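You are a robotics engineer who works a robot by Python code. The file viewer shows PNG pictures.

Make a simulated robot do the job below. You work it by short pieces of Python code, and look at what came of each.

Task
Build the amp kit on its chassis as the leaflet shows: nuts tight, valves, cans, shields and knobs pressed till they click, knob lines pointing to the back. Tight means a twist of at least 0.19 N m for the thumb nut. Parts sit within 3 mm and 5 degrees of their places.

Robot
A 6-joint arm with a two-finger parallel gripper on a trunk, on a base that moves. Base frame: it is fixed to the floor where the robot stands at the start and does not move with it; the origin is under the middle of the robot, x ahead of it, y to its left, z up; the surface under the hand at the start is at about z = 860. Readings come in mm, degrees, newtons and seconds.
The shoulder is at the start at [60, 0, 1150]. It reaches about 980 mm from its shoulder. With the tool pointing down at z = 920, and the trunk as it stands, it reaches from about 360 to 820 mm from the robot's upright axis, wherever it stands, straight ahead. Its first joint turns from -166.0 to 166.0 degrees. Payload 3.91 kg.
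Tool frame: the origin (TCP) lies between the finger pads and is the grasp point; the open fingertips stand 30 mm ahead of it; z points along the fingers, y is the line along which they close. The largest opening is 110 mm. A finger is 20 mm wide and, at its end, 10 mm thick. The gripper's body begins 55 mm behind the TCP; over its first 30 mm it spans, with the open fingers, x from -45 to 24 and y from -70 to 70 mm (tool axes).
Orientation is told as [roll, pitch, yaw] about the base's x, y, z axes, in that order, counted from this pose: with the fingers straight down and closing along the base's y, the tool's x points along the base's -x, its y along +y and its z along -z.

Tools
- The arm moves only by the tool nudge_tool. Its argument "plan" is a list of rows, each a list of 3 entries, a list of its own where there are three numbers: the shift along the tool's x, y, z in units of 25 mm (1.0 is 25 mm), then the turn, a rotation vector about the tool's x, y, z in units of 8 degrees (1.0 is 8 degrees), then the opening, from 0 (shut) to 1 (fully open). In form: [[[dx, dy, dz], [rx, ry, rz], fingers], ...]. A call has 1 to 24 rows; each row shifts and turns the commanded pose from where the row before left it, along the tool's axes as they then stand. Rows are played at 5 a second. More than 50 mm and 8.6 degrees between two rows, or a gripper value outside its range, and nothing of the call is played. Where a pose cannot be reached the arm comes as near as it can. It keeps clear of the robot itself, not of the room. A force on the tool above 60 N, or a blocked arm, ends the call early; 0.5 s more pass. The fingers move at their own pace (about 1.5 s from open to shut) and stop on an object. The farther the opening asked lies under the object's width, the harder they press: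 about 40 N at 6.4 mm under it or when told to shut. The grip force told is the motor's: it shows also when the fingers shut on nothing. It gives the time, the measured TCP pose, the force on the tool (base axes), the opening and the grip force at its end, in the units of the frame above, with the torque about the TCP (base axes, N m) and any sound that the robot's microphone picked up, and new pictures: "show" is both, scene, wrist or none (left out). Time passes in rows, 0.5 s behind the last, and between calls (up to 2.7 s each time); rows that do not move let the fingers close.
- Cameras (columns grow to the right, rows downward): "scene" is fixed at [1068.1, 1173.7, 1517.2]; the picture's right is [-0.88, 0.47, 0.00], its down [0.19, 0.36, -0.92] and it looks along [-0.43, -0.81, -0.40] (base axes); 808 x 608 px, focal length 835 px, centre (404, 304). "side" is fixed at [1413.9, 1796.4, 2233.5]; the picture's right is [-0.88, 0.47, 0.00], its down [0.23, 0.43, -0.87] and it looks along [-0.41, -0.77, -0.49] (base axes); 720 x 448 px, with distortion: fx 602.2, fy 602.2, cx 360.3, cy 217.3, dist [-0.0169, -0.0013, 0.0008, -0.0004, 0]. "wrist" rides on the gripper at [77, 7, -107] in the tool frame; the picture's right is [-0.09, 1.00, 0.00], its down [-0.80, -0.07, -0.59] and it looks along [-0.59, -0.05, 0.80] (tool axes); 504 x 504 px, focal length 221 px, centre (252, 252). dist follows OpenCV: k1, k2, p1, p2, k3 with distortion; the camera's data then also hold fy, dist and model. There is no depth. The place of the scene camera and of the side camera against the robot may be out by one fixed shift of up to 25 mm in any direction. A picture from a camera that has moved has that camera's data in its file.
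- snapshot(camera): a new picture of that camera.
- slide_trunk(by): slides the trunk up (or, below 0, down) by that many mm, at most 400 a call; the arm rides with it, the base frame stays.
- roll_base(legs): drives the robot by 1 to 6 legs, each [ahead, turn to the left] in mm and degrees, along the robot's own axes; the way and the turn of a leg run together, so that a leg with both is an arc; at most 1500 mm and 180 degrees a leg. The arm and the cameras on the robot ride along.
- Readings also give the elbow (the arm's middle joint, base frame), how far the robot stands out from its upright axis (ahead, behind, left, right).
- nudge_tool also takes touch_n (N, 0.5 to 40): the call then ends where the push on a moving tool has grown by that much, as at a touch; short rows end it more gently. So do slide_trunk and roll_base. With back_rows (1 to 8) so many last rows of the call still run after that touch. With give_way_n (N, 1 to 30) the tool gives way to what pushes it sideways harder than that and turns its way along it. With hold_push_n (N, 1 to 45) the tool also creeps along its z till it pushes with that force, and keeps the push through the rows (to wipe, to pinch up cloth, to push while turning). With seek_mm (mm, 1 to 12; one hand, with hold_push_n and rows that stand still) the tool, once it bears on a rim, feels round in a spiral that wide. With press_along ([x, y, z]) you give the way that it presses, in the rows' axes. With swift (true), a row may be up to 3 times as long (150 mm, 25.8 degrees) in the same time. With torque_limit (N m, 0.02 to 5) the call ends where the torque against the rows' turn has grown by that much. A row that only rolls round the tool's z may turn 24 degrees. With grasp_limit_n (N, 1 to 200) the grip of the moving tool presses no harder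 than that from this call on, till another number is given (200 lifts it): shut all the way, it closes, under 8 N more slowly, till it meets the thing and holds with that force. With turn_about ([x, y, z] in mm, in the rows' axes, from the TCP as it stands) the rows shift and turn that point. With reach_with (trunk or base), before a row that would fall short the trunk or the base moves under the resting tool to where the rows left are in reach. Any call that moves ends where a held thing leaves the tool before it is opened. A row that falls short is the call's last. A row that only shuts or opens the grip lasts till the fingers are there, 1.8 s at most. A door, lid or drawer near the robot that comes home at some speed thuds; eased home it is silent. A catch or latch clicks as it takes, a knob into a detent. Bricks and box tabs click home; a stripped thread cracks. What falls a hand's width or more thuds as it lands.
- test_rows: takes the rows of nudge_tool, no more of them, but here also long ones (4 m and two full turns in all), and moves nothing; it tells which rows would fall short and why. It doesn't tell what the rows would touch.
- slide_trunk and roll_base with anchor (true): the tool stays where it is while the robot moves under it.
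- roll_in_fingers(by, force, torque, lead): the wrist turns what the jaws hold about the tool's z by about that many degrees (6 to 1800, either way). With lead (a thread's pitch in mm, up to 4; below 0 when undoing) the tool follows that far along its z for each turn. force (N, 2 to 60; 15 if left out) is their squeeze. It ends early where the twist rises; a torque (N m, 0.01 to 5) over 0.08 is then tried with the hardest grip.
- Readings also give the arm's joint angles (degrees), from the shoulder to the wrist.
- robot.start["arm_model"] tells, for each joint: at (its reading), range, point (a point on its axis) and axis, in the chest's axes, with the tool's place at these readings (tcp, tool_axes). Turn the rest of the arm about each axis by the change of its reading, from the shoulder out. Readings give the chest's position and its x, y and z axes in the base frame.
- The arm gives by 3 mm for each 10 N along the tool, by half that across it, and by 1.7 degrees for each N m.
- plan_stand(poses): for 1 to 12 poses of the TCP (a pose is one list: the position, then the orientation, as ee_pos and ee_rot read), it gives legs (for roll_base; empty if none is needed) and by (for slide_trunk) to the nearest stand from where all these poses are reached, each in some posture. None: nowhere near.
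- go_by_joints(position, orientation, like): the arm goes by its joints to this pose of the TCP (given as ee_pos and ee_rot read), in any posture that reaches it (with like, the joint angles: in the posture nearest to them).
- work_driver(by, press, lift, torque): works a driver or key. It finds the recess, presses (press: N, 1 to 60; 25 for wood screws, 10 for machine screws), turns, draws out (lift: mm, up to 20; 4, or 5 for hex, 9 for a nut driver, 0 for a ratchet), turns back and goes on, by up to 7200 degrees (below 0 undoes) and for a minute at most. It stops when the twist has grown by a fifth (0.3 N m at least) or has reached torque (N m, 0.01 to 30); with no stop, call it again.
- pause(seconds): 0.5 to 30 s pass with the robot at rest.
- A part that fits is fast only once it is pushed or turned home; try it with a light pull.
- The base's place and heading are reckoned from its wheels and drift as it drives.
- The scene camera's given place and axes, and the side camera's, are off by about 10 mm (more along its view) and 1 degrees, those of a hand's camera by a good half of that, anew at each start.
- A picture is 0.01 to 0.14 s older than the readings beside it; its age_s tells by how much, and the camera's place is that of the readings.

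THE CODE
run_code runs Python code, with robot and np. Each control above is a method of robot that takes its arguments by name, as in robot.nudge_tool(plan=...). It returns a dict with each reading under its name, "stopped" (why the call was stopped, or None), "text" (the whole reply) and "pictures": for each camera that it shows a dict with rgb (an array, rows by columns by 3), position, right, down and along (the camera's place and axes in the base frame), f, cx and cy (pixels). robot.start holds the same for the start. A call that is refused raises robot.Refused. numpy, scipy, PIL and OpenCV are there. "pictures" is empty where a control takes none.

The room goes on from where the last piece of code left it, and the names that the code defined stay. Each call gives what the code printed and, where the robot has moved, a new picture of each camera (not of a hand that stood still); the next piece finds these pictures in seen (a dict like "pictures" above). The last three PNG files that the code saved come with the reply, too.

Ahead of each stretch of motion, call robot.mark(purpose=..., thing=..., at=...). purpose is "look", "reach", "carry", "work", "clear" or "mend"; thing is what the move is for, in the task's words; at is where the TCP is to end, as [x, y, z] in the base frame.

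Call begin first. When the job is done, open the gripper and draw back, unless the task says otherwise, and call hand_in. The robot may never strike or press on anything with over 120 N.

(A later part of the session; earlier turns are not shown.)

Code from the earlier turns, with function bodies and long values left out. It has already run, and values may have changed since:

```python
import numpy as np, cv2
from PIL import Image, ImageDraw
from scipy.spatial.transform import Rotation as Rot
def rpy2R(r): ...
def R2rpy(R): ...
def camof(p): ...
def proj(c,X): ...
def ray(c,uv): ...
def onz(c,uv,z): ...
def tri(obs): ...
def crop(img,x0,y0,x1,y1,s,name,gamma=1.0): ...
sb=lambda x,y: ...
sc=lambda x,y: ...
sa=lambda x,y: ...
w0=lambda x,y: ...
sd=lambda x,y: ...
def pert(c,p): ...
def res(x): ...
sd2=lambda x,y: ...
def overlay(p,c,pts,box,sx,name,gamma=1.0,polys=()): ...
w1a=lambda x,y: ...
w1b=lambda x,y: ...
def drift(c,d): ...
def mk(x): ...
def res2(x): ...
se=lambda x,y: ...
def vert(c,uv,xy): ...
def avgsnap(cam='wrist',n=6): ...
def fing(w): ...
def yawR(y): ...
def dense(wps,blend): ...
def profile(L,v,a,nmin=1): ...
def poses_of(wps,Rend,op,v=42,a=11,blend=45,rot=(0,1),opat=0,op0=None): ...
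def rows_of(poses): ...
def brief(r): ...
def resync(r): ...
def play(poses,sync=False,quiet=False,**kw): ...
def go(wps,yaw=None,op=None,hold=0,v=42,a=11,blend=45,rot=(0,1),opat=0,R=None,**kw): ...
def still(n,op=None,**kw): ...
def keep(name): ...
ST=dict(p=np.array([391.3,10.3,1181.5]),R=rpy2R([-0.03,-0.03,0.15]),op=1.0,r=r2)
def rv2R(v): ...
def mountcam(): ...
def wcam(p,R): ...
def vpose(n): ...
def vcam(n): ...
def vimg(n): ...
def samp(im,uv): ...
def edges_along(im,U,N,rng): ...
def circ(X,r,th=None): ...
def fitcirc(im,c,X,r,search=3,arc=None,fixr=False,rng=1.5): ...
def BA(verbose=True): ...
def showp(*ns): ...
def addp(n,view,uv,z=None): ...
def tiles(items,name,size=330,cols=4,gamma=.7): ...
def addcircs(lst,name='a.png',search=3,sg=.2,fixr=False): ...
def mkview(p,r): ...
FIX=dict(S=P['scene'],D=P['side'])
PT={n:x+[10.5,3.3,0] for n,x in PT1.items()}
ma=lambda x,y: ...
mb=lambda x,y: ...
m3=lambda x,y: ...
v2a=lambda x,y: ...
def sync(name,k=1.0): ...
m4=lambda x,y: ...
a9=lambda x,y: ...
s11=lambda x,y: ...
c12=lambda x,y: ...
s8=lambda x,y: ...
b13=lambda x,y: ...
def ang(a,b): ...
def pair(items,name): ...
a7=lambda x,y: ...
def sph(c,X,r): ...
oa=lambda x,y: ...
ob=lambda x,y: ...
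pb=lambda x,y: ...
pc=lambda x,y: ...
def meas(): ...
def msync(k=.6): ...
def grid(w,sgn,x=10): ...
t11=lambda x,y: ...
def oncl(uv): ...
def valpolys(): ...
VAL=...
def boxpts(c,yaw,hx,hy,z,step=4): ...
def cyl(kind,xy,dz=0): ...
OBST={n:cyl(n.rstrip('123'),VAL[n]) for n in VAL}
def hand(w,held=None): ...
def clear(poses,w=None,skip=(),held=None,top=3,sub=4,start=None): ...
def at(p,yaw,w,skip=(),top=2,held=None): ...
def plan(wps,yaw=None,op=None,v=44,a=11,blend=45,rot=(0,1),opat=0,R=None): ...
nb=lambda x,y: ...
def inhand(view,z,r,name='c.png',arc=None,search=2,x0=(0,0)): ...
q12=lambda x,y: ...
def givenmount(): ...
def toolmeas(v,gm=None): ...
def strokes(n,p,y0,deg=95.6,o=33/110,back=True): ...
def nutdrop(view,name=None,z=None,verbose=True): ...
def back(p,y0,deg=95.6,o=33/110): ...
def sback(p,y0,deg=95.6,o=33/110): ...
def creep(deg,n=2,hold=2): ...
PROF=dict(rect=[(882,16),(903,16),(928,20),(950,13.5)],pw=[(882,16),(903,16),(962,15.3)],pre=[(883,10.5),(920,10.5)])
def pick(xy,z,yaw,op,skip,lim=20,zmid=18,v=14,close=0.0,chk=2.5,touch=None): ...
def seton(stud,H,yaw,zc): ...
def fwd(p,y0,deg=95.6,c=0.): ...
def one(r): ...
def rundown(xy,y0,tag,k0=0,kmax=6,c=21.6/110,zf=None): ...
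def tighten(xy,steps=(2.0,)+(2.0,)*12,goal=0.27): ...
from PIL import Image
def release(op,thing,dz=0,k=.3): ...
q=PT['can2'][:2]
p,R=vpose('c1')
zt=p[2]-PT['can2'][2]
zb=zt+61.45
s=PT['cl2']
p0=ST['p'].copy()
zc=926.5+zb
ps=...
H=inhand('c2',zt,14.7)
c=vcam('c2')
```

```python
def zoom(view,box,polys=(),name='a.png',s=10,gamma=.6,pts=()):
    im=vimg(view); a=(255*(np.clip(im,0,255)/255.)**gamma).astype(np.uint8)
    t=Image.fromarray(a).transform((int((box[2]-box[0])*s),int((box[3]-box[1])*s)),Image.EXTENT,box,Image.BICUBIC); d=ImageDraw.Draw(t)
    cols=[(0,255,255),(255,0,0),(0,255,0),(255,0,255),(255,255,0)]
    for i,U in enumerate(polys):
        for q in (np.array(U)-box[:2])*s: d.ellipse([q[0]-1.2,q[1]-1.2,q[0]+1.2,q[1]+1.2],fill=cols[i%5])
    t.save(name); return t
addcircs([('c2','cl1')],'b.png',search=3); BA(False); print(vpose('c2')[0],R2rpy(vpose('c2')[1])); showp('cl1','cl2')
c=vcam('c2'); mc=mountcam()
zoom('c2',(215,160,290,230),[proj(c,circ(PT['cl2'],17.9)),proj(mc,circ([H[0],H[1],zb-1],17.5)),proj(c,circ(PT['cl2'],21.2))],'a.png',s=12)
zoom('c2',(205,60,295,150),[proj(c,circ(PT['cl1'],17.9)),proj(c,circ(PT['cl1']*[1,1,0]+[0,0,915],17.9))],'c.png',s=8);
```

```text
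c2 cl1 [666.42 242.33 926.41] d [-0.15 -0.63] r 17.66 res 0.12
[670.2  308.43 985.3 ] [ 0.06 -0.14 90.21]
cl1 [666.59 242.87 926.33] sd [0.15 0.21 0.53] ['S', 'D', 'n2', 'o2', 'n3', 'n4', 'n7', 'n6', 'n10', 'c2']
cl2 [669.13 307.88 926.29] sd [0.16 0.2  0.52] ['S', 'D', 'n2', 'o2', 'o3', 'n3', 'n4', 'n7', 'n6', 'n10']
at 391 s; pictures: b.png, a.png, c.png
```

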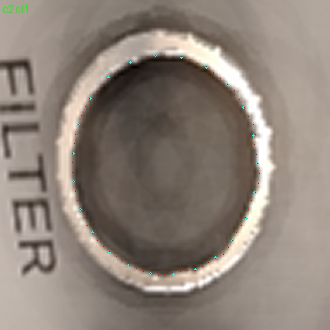

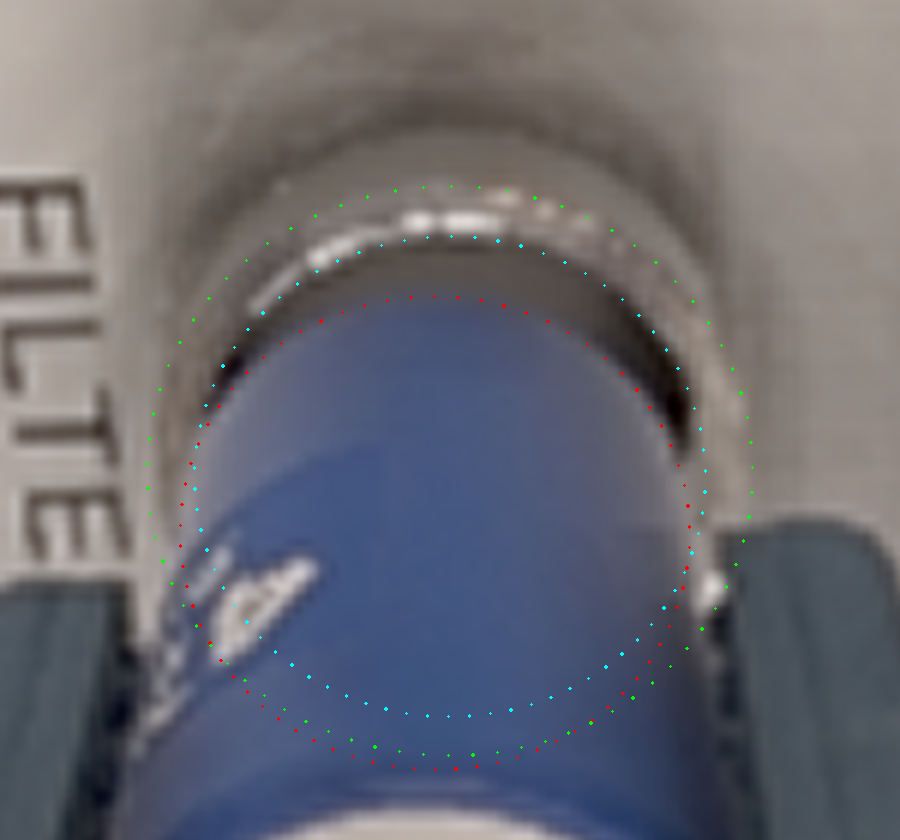

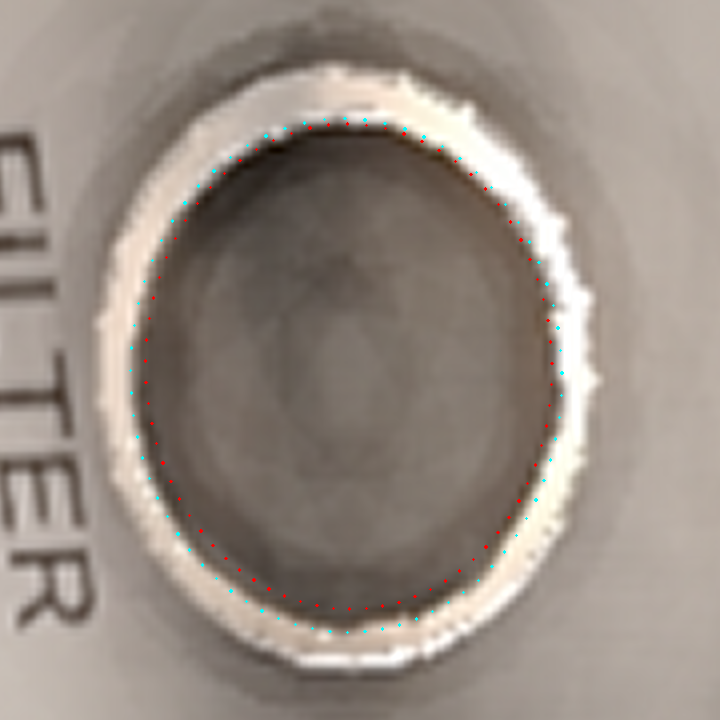

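```python
def snd(r): return [l for l in r['text'].split('\n') if not any(l.startswith(k) for k in('time','ee_','contact_force','ft_torque','grip_width','finger_force','joint','elbow','trunk','robot x','stands','chest'))]
def lower(s,H,yaw,z1,z2,touch=6,v=3.,op=0.):
    T=np.array([s[0],s[1],0])-yawR(yaw)@np.array([H[0],H[1],0]); T[2]=0
    ps=poses_of([T+[0,0,z1],T+[0,0,z2]],yawR(yaw),op,v=v,a=2,blend=.7,rot=(0,.2))
    r=play(ps,touch_n=touch); print('   target',T[:2],snd(r)); return r,T
sync('c2',.9); H=np.array([-.6,-.1,zb])
r,T=lower(PT['cl2'],H,90,zc+2,915+zb-1); print('bottom at',r['ee_pos'][2]-zb)
```

```text
at [670.1  308.38 985.43] [ 0.05 -0.12 90.19]
t 393.3 pos [669.8, 306.7, 969.2] rot [0.1, -0.1, 89.7] F [-0.8, 0.4, -0.8] T [0.02, 0.07, -0.01] w 34.1 ff 39.9 stop None
   > joints allow a turn about the tool's z of: [250.0, -90.0]
   cmd [669.03 307.28 968.17] meas-cmd [ 0.77 -0.58  1.03] drot [ 0.1 -0.1 -0.3] J [-9.0, 45.7, 0.0, 87.9, 0.1, 46.6, -80.7] chest z 1149.6
   target [669.03 307.28] []
bottom at 915.0340539162389
at 393 s; pictures: scene, wrist, side
```

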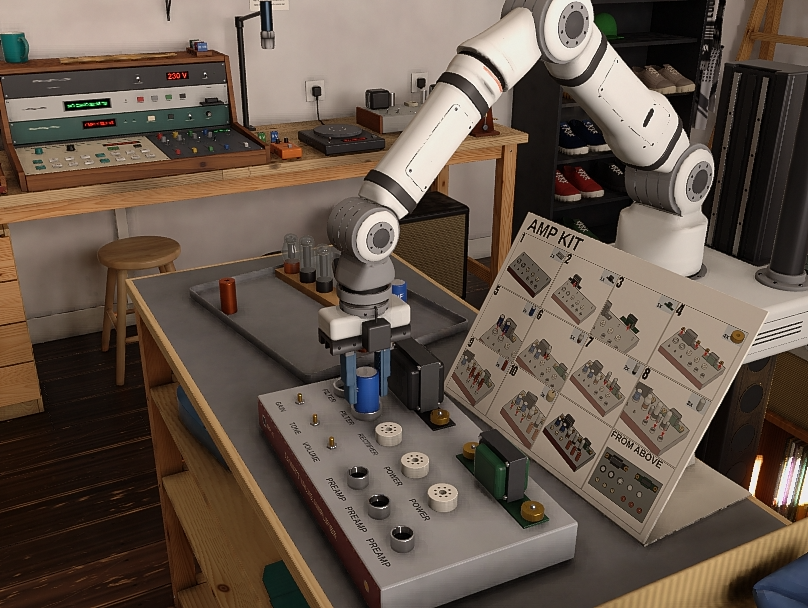

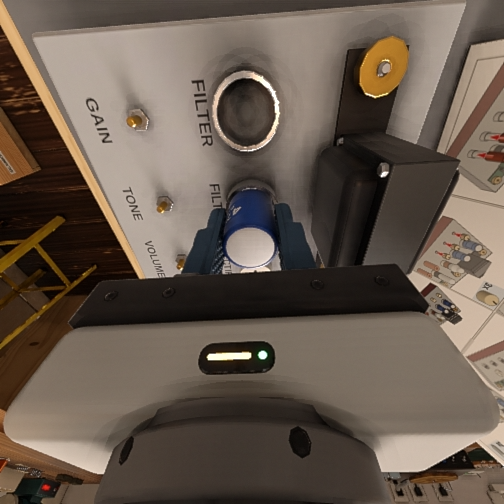

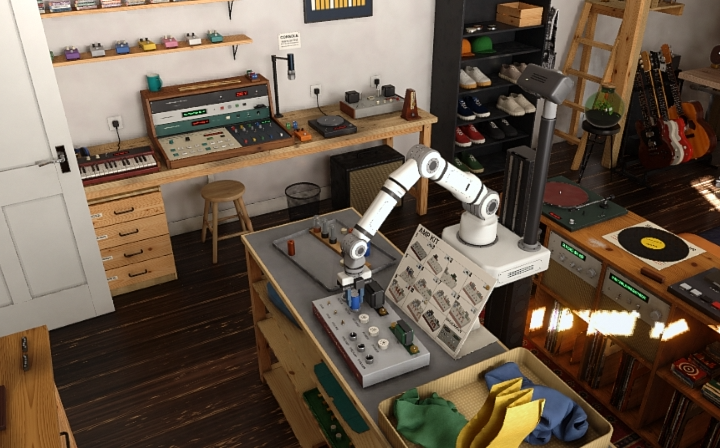

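```python
def press(dz,touch=25,step=1.5,op=0.,**kw):
    p0,R0_=ST['p'].copy(),ST['R'].copy(); n=int(np.ceil(abs(dz)/step))
    ps=[(p0-[0,0,dz*(i+1)/n],R0_,op) for i in range(n)]
    if touch: kw['touch_n']=touch
    r=play(ps,quiet=True,**kw); print('  t',r['time'],'pos',r['ee_pos'],r['ee_rot'],'F',r['contact_force'],'T',r['ft_torque'],'w',r['grip_width'],r['stopped'] or '',snd(r)); return r
robot.mark(purpose='work',thing='filter can',at=[669.,307.3,963.])
r=press(9,touch=25)
```

```text
t 394.7 pos [668.7, 307.8, 968.9] [0.0, 0.0, 89.7] F [-0.3, 1.4, 17.9] T [-0.05, 0.21, 0.01] w 34.1  ['heard: snap']
at 395 s; pictures: scene, wrist, side
```

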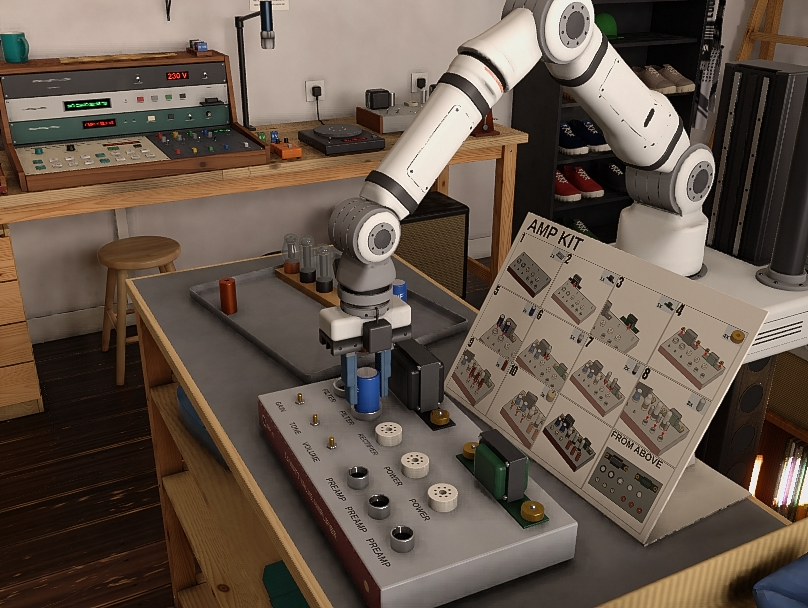

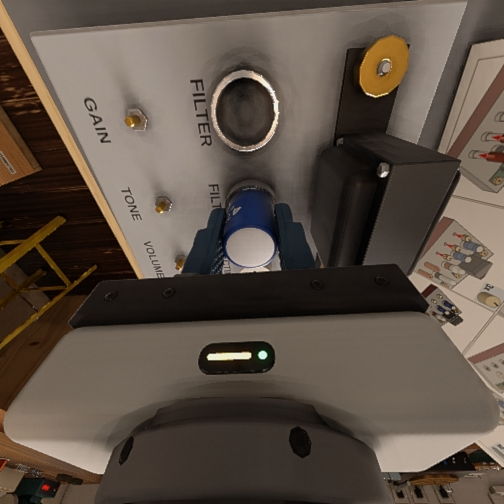

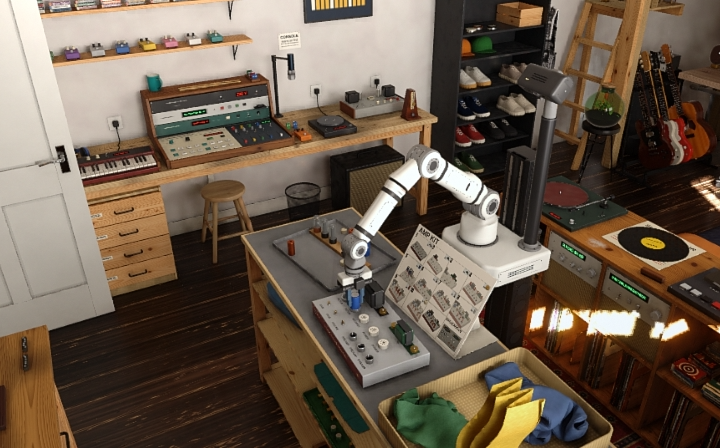

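```python
def pull(z,op=0.):
    p0,R0_=ST['p'].copy(),ST['R'].copy(); d=z-p0[2]; n=max(int(np.ceil(d/4)),1)
    ps=[(p0+[0,0,d*(i+1)/n],R0_,op) for i in range(n)]; ps+=[ps[-1]]*2
    r=play(ps,quiet=True); print('  pull t',r['time'],'pos',r['ee_pos'],'cmd z',round(z,1),'F',r['contact_force'],'w',r['grip_width'],r['stopped'] or '',snd(r)); return r
r=pull(970.6)
```

```text
pull t 395.8 pos [668.7, 307.8, 968.9] cmd z 970.6 F [1.2, 2.2, -6.3] w 34.1  ['mean force: [0.79, 2.41, -6.23]']
at 396 s; pictures: scene, wrist, side
```

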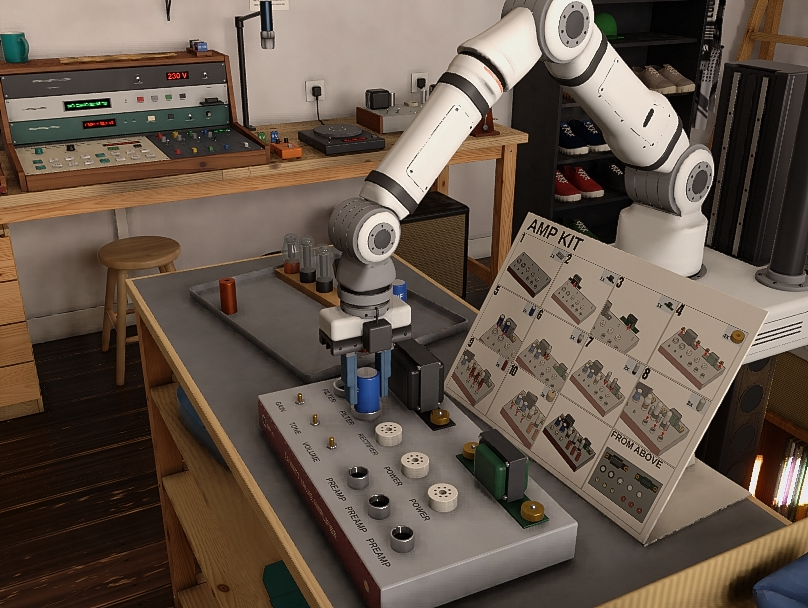

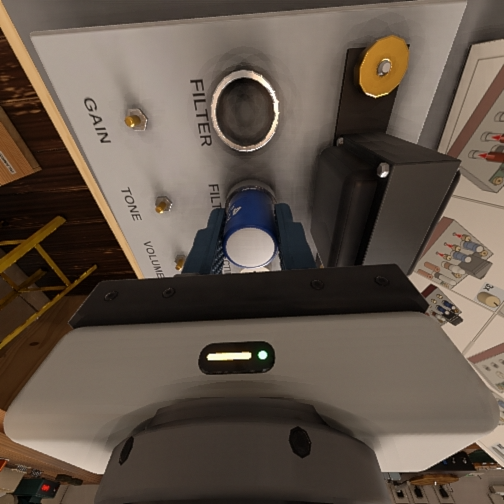

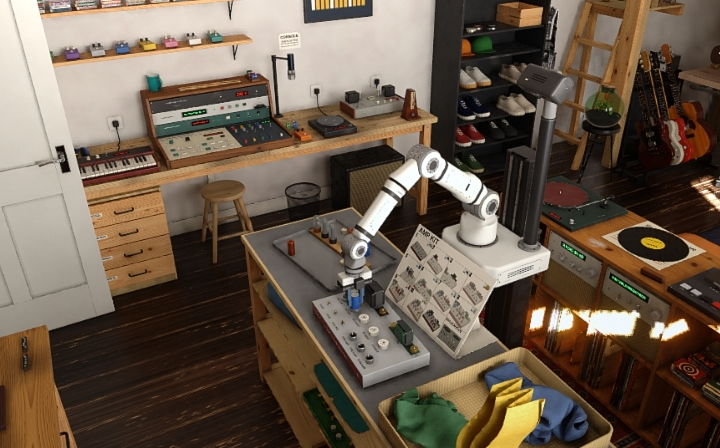

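```python
r=release(46/110,'filter can',dz=-1,k=.2)
OBST['canB']=cyl('can',PT['cl2'],50.2)
p0=ST['p'].copy(); q=PT['can1'][:2]
robot.mark(purpose='reach',thing='filter can',at=[float(q[0]),float(q[1]),919.])
ps=plan([[p0[0],p0[1],1045],[600,170,1045],[q[0],q[1],1015],[q[0],q[1],966]],yaw=92,op=50/110,v=48,a=12,blend=35,rot=(.15,.85),opat=.25)
print(len(ps),clear(ps,skip=('cl2',),top=5))
r=play(ps); keep('c3'); p,R=vpose('c3'); print(p)
c=vcam('c3'); print({k:proj(c,PT[k]).round(0) for k in['kn1','kn2','kn3','shB','shC','can1']})
```

```text
t 397.2 pos [669.8, 307.3, 971.2] yaw [0.0, 0.0, 89.7] F [-0.5, 0.5, -0.3] Tz -0.01 w 45.9 ff 0.1  []
   cmd [669.03 307.28 969.6 ] [ 0.  0. 90.]
   meas [669.82 307.69 970.97] [ 0.03  0.03 89.71] err [0.79 0.41 1.37]
15 [((5.2, 'tip', [669.0, 307.0, 1004.0]), 'canB'), ((9.5, 'finger', [669.0, 307.0, 972.0]), 'mains'), ((11.5, 'tip', [433.0, -57.0, 966.0]), 'can1'), ((21.1, 'tip', [433.0, -57.0, 966.0]), 'pre2'), ((34.8, 'tip', [669.0, 307.0, 972.0]), 'chassis')]
t 400.6 pos [431.8, -56.5, 967.1] rot [0.2, 0.3, 91.5] F [0.4, 0.2, 0.2] T [-0.04, 0.0, 0.0] w 49.9 ff 0.0 stop None
   > joints allow a turn about the tool's z of: [300.0, -40.0]
   cmd [433.15 -57.21 966.  ] meas-cmd [-1.35  0.71  1.1 ] drot [ 0.2  0.3 -0.5] J [36.6, 30.2, 0.0, 120.5, -0.4, 29.1, -127.7] chest z 1150.0
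[431.28 -56.87 966.19]
{'kn1': array([290., 117.]), 'kn2': array([ 213., -305.]), 'kn3': array([138., 221.]), 'shB': array([222.,  -8.]), 'shC': array([148., 303.]), 'can1': array([249., 212.])}
at 401 s; pictures: scene, wrist, side
```

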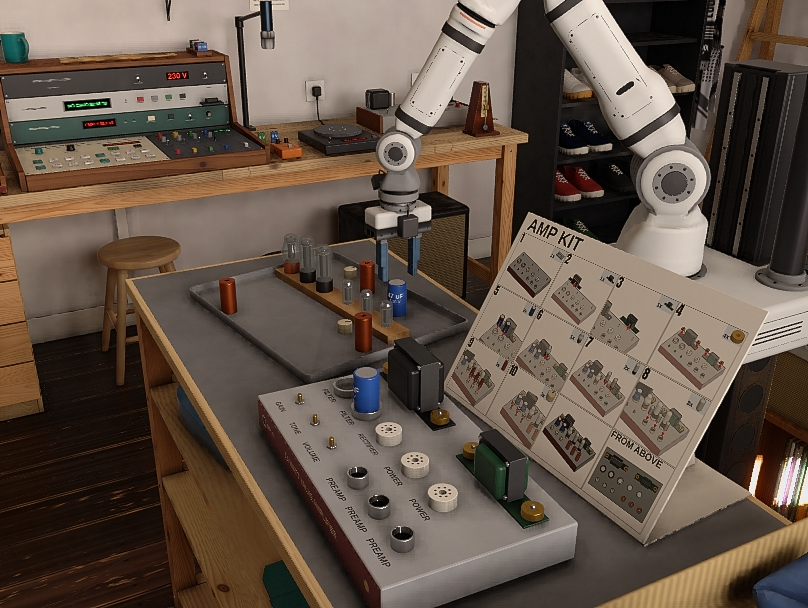

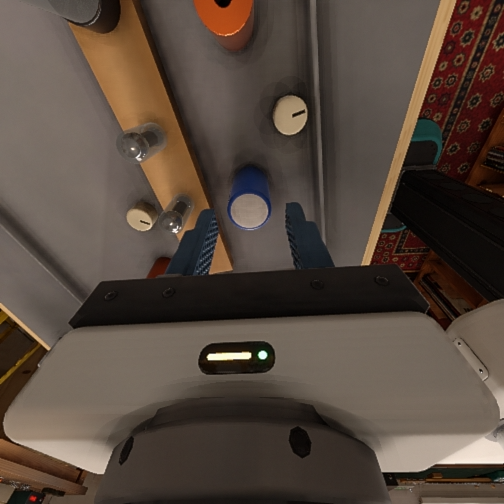

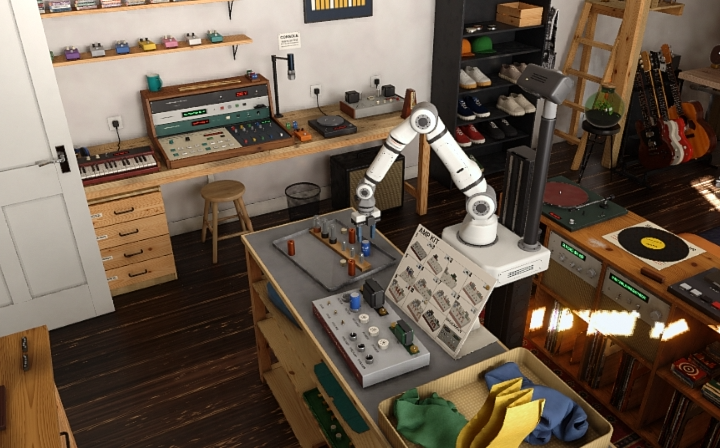

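```python
addcircs([('c3','can1'),('c3','kn1'),('c3','kn3')],'a.png',search=3); BA(False); showp('can1')
sync('c3',.7); q=PT['can1'][:2]
ps=poses_of([[q[0],q[1],945],[q[0],q[1],919]],yawR(92),50/110,v=13,a=5,blend=8,rot=(0,.4))
print(clear(ps,skip=('can1',)))
ps+=[ps[-1],(ps[-1][0],ps[-1][1],0.)]
r=play(ps,grasp_limit_n=200); keep('c4'); p,R=vpose('c4'); zt=p[2]-PT['can1'][2]; print(p,zt)
H=inhand('c4',zt,14.75)
```

```text
c3 can1 [432.62 -57.47 926.22] d [-0.53 -0.26] r 14.57 res 0.09
c3 kn1 [ 397.36 -114.83  881.92] d [-0.17 -0.26] r 13.11 res 0.10
c3 kn3 [547.81 -32.46 881.93] d [-1.23 -0.52] r 12.62 res 0.14
can1 [433.09 -57.18 926.3 ] sd [0.19 0.19 0.54] ['S', 'v0', 'D', 'v1', 'v2', 's0', 'c0', 'c3']
   at [432.11 -56.92 966.55] [ 0.03  0.21 91.63]
[((11.1, 'tip', [433.0, -57.0, 919.0]), 'rack'), ((15.5, 'finger', [433.0, -57.0, 930.0]), 'pre2'), ((33.5, 'tip', [433.0, -57.0, 919.0]), 'kn1')]
t 403.0 pos [432.4, -57.3, 919.2] rot [-0.3, 0.0, 92.0] F [-0.5, 0.0, 0.9] T [0.01, 0.01, 0.0] w 34.0 ff 40.0 stop None
   > mean force: [0.27, -0.05, 0.09]
   > joints allow a turn about the tool's z of: [300.0, -40.0]
   cmd [433.09 -57.18 919.  ] meas-cmd [-0.69 -0.12  0.2 ] drot [-0.3  0.   0. ] J [36.8, 36.4, 0.0, 120.1, 0.4, 23.3, -129.0] chest z 1150.0
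[432.48 -57.15 919.61] -6.692152811742403
   in hand [-0.3  -0.06 -6.69] r 14.59 res 0.09
at 403 s; pictures: scene, wrist, side, a.png, c.png
```

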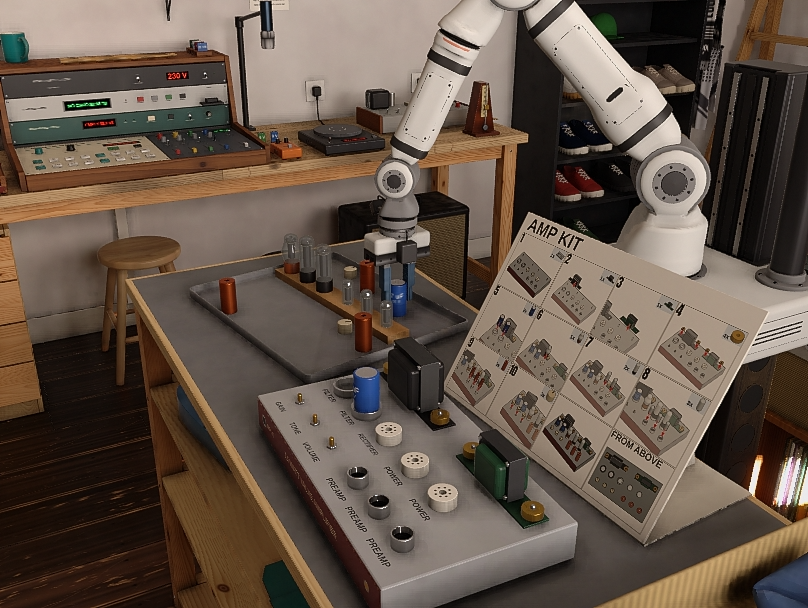

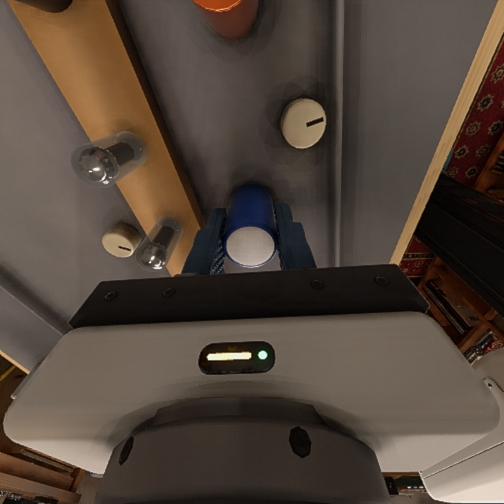

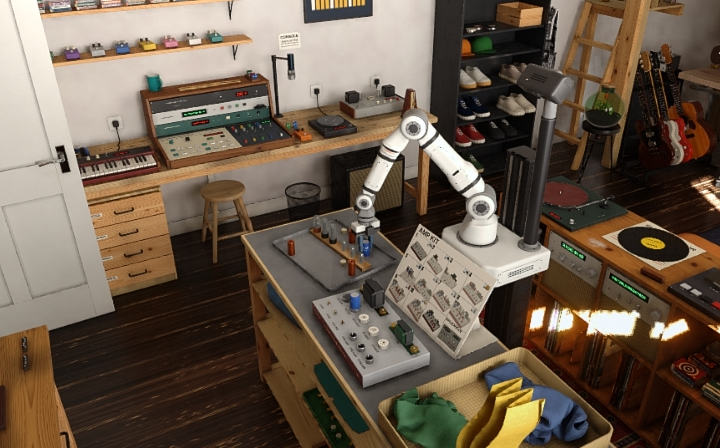

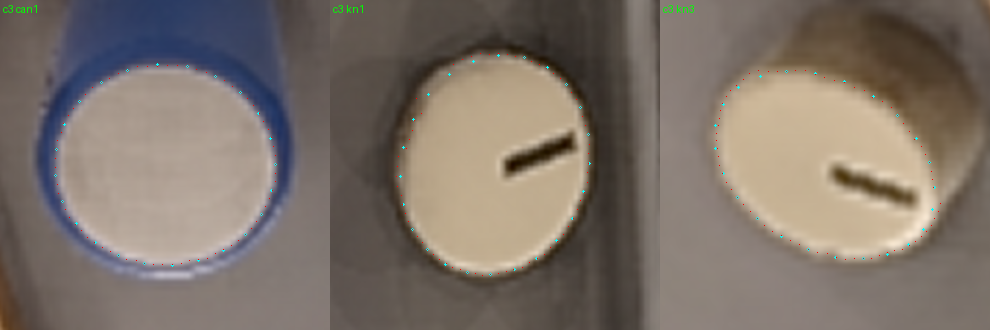

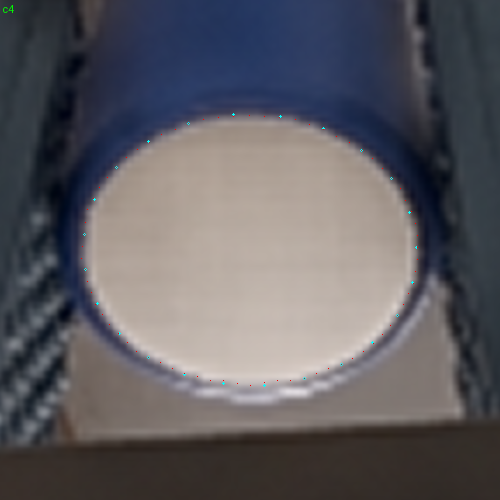

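```python
del OBST['can1']; sync('c4',.3)
zb=zt+61.45; s=PT['cl1']; p0=ST['p'].copy(); zc=926.4+zb
robot.mark(purpose='carry',thing='filter can',at=[float(s[0]),float(s[1]),float(915+zb)])
ps=plan([[p0[0],p0[1],1025],[630,130,1035],[s[0],s[1],1028],[s[0],s[1],zc+6]],yaw=90,op=0.,v=42,a=11,blend=35)
print(len(ps),clear(ps,w=35,held=(17.5,zb),skip=('cl1',),top=5))
r=play(ps); keep('c5'); H=inhand('c5',zt,14.65)
c=vcam('c5'); mc=mountcam(); print(vpose('c5')[0])
X,rr,res,E=fitcirc(vimg('c5'),c,PT['cl1'],17.8,search=2,arc=[(215,325)],fixr=True); print(X-PT['cl1'],res)
zoom('c5',(215,160,290,230),[proj(c,circ(X,17.8)),proj(mc,circ([H[0],H[1],zb-1],17.5)),E],'a.png',s=11);
```

```text
at [432.91 -57.17 919.18] [-0.07 -0.   92.  ]
16 [((17.4, 'held', [667.0, 243.0, 987.0]), 'chassis'), ((18.5, 'finger', [667.0, 243.0, 987.0]), 'mains'), ((18.5, 'tip', [433.0, -57.0, 921.0]), 'rack'), ((23.2, 'finger', [433.0, -57.0, 921.0]), 'pre2'), ((28.2, 'held', [667.0, 243.0, 987.0]), 'cl2')]
t 406.7 pos [665.8, 243.6, 987.2] rot [-0.2, 0.0, 90.4] F [-0.6, -0.1, -0.6] T [-0.02, 0.0, 0.02] w 34.0 ff 40.4 stop None
   > joints allow a turn about the tool's z of: [260.0, -80.0]
   cmd [666.59 242.88 987.16] meas-cmd [-0.79  0.72  0.04] drot [-0.2  0.   0.4] J [-3.0, 42.7, 0.0, 90.4, 0.0, 46.7, -87.2] chest z 1149.9
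   in hand [-0.27 -0.1  -6.69] r 14.59 res 0.08
[665.98 243.99 987.25]
[-0.48  0.47  0.  ] 0.0909369218480407
at 407 s; pictures: scene, wrist, side, c.png, a.png
```

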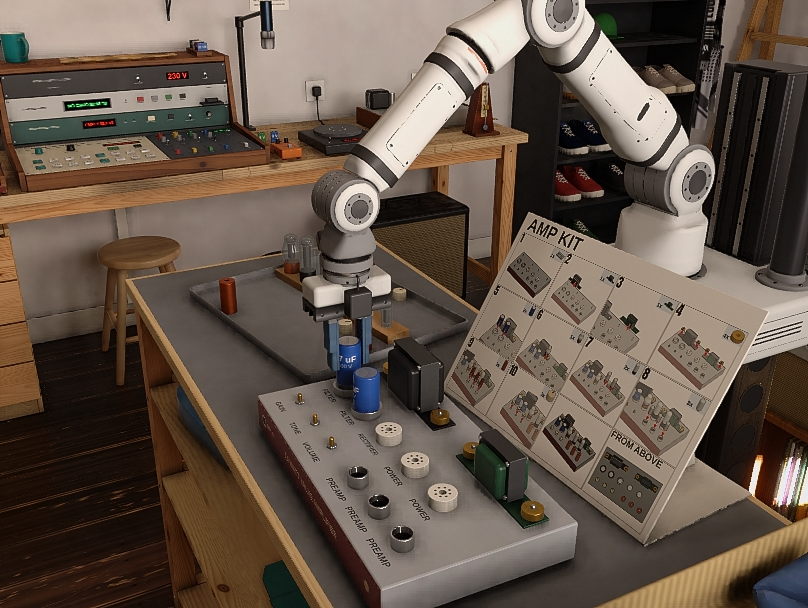

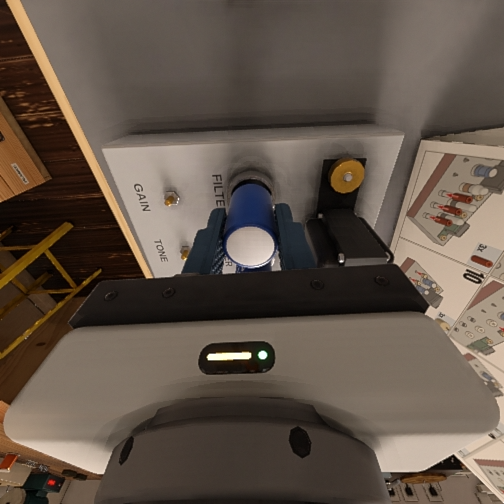

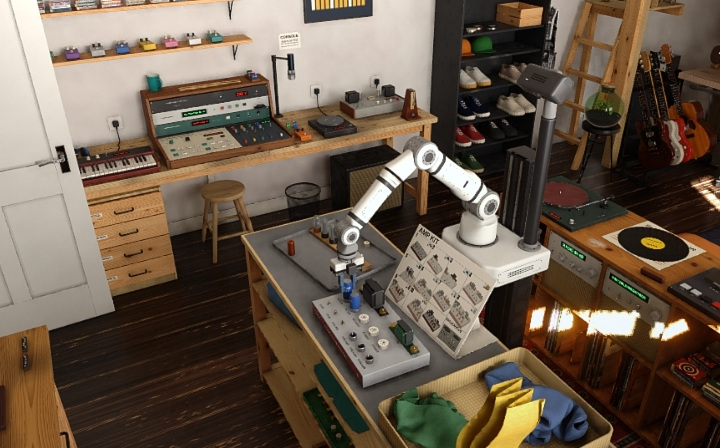

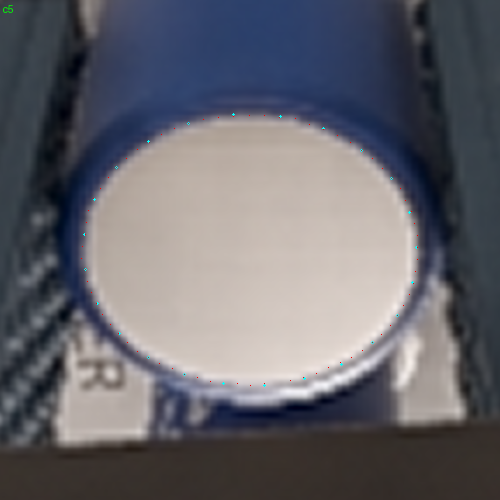

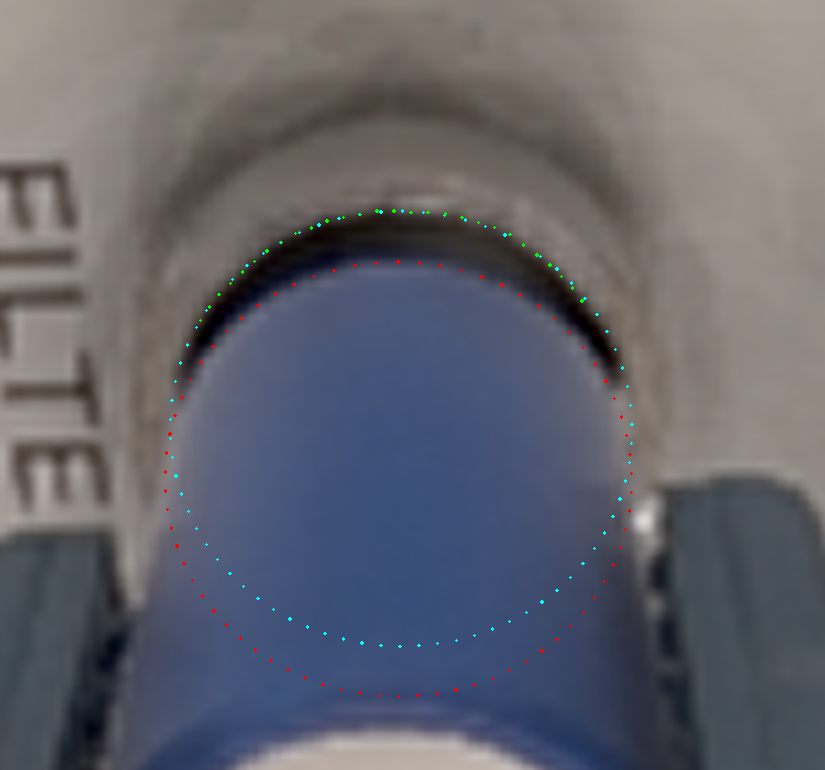

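```python
def lsync(view,X,name,k=.9):
    p,R=vpose(view); a=p-np.r_[(X-PT[name])[:2],0]; ST['p']=ST['p']+k*(a-ST['p'])
    ST['R']=Rot.from_rotvec(.5*Rot.from_matrix(R@ST['R'].T).as_rotvec()).as_matrix()@ST['R']; print('   at',ST['p'],R2rpy(ST['R']))
lsync('c5',X,'cl1'); H=np.array([-.15,-.1,zb])
r,T=lower(PT['cl1'],H,90,zc+2,915+zb-.5); print('bottom at',r['ee_pos'][2]-zb)
if r['ee_pos'][2]-zb<918:
    robot.mark(purpose='work',thing='filter can',at=[float(T[0]),float(T[1]),float(914.7+zb)])
    r=press(9.5,touch=25)
    if 'heard' in r['text']: r=pull(r['ee_pos'][2]+1.4)
```

```text
at [666.47 243.46 987.24] [-0.12  0.   90.19]
t 408.7 pos [665.6, 242.1, 970.1] rot [0.0, -0.1, 89.9] F [2.1, -1.4, 2.9] T [-0.1, -0.11, -0.02] w 34.0 ff 40.0 stop None
   > joints allow a turn about the tool's z of: [260.0, -80.0]
   cmd [666.49 242.73 969.26] meas-cmd [-0.89 -0.63  0.84] drot [ 0.  -0.1 -0.1] J [-2.9, 44.3, 0.0, 90.5, 0.2, 45.2, -87.0] chest z 1150.0
   target [666.49 242.73] []
bottom at 915.3421528117424
  t 410.3 pos [666.2, 242.7, 970.1] [-0.1, -0.1, 89.9] F [2.7, -0.3, 19.6] T [-0.09, 0.13, 0.01] w 34.0  ['heard: snap']
  pull t 411.4 pos [666.2, 242.7, 970.1] cmd z 971.5 F [3.9, 0.8, -3.9] w 34.0  ['mean force: [3.76, 0.65, -3.82]']
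at 411 s; pictures: scene, wrist, side
```

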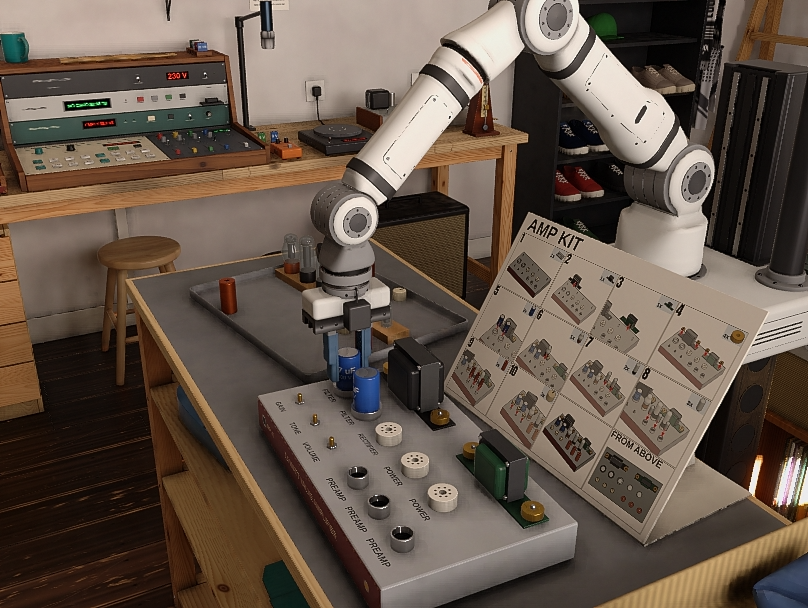

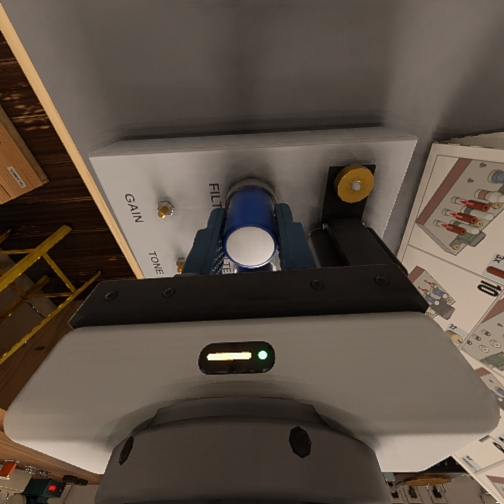

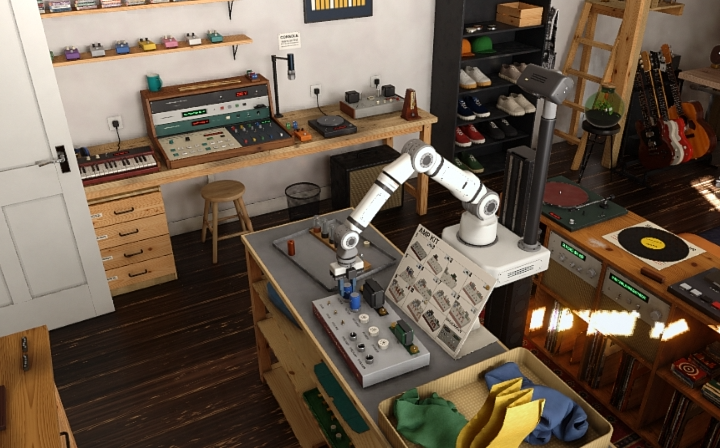

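```python
print(PROF,VAL)
sp=avgsnap('scene',12); FIX['S2']=sp
def crop2(im,box,s,gamma=.7):
    a=(255*(np.clip(im,0,255)/255.)**gamma).astype(np.uint8)
    return Image.fromarray(a).transform((int((box[2]-box[0])*s),int((box[3]-box[1])*s)),Image.EXTENT,box,Image.BICUBIC)
crop2(vimg('S'),(270,220,410,340),8).save('a.png')
crop2(vimg('q0'),(0,80,270,210),5).save('b.png')
```

```text
{'rect': [(882, 16), (903, 16), (928, 20), (950, 13.5)], 'pw': [(882, 16), (903, 16), (962, 15.3)], 'pre': [(883, 10.5), (920, 10.5)]} {'rect': array([ 541.8, -304. ]), 'pw1': array([ 531.5, -244.7]), 'pw2': array([ 521.5, -184.7]), 'pre1': array([ 508.7, -106.3]), 'pre2': array([498.8, -47. ]), 'pre3': array([489. ,  12.4])}
at 411 s; pictures: a.png, b.png
```

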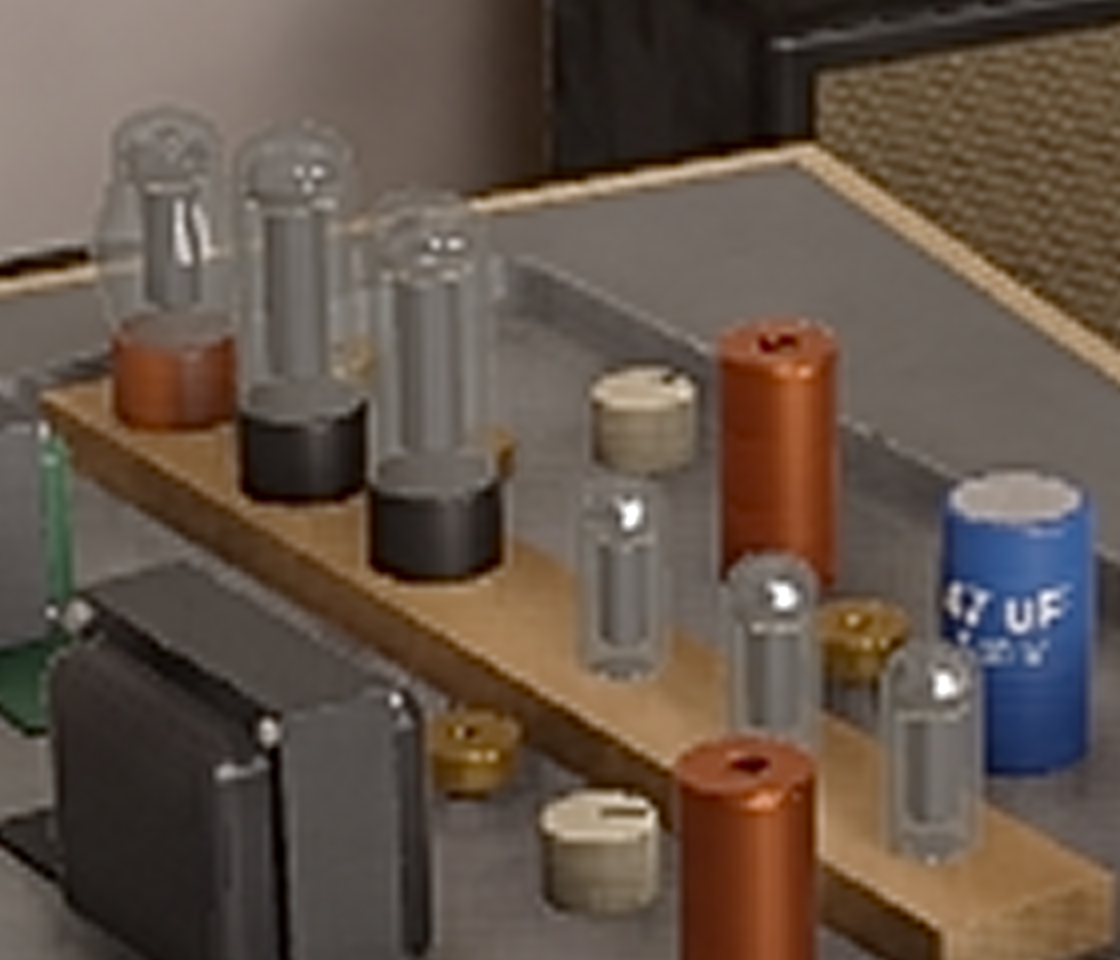

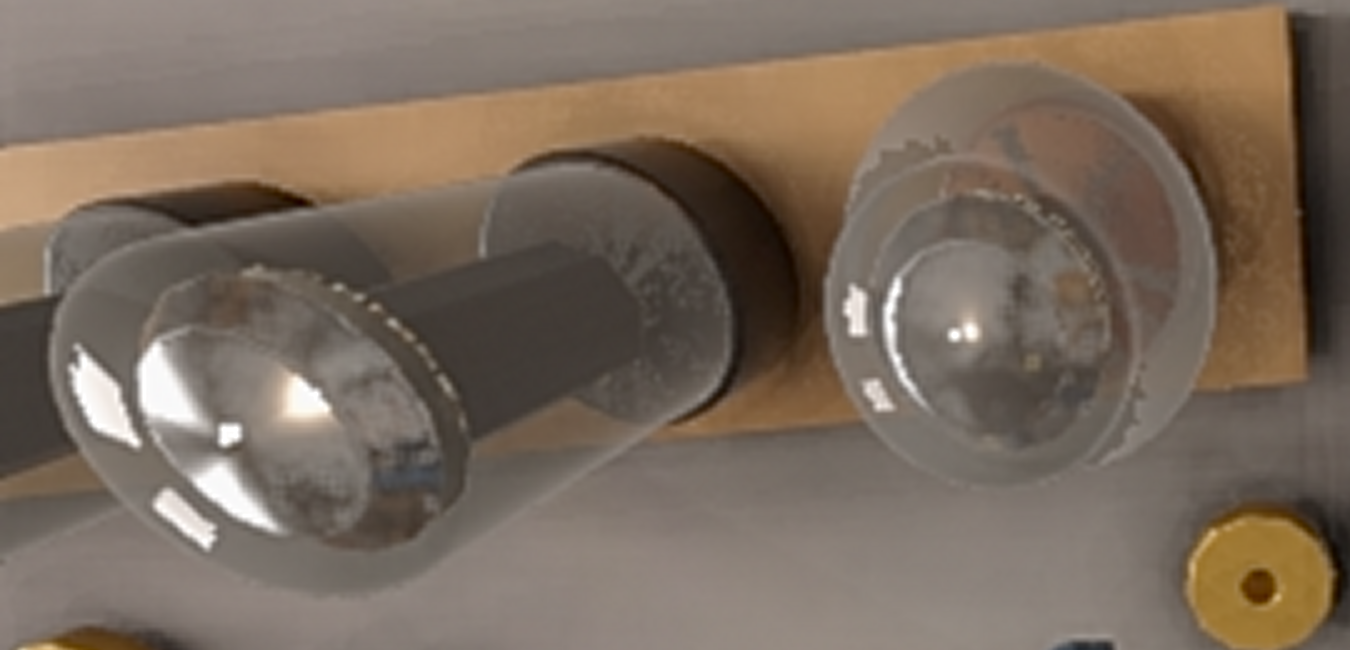

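```python
r=release(46/110,'filter can',dz=-.5,k=.2)
OBST['canA']=cyl('can',PT['cl1'],50.2)
p0=ST['p'].copy(); q=VAL['rect']+[1,0]
robot.mark(purpose='reach',thing='rectifier valve',at=[float(q[0]),float(q[1]),936.])
ps=plan([[p0[0],p0[1],1035],[q[0]+12,q[1]+40,1042],[q[0],q[1],1030],[q[0],q[1],1000]],yaw=95,op=56/110,v=48,a=12,blend=30,rot=(.15,.85),opat=.25)
print(len(ps),clear(ps,skip=('cl1',),top=5))
r=play(ps); keep('d0'); p,R=vpose('d0'); print(p)
c=vcam('d0'); zoom('d0',(150,120,350,290),[proj(c,circ([*q,z],r_)) for z,r_ in PROF['rect']],'a.png',s=5);
```

```text
t 413.4 pos [665.1, 241.7, 971.9] yaw [-0.1, -0.1, 90.0] F [-0.5, -0.4, -0.7] Tz 0.01 w 45.9 ff 0.1  []
   cmd [666.49 242.73 971.  ] [ 0.  0. 90.]
   meas [665.35 241.81 971.56] [-0.11 -0.09 90.02] err [-1.14 -0.92  0.56]
18 [((4.9, 'tip', [666.0, 241.0, 1003.0]), 'canA'), ((13.9, 'tip', [543.0, -304.0, 1000.0]), 'rect'), ((14.4, 'finger', [666.0, 243.0, 982.0]), 'mains'), ((31.7, 'tip', [549.0, -282.0, 1035.0]), 'pw1'), ((32.0, 'tip', [666.0, 243.0, 973.0]), 'nutA')]
t 417.4 pos [542.1, -304.9, 999.1] rot [0.2, -0.3, 94.8] F [-0.5, -0.5, 0.4] T [0.0, -0.01, 0.01] w 55.9 ff 0.0 stop None
   > joints allow a turn about the tool's z of: [310.0, -30.0]
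   cmd [ 542.8 -304.  1000. ] meas-cmd [-0.7 -0.9 -0.9] drot [ 0.2 -0.3 -0.2] J [47.7, 56.0, 0.0, 61.5, 0.0, 62.8, -142.4] chest z 1150.2
[ 541.9  -303.92  999.11]
at 417 s; pictures: scene, wrist, side, a.png
```

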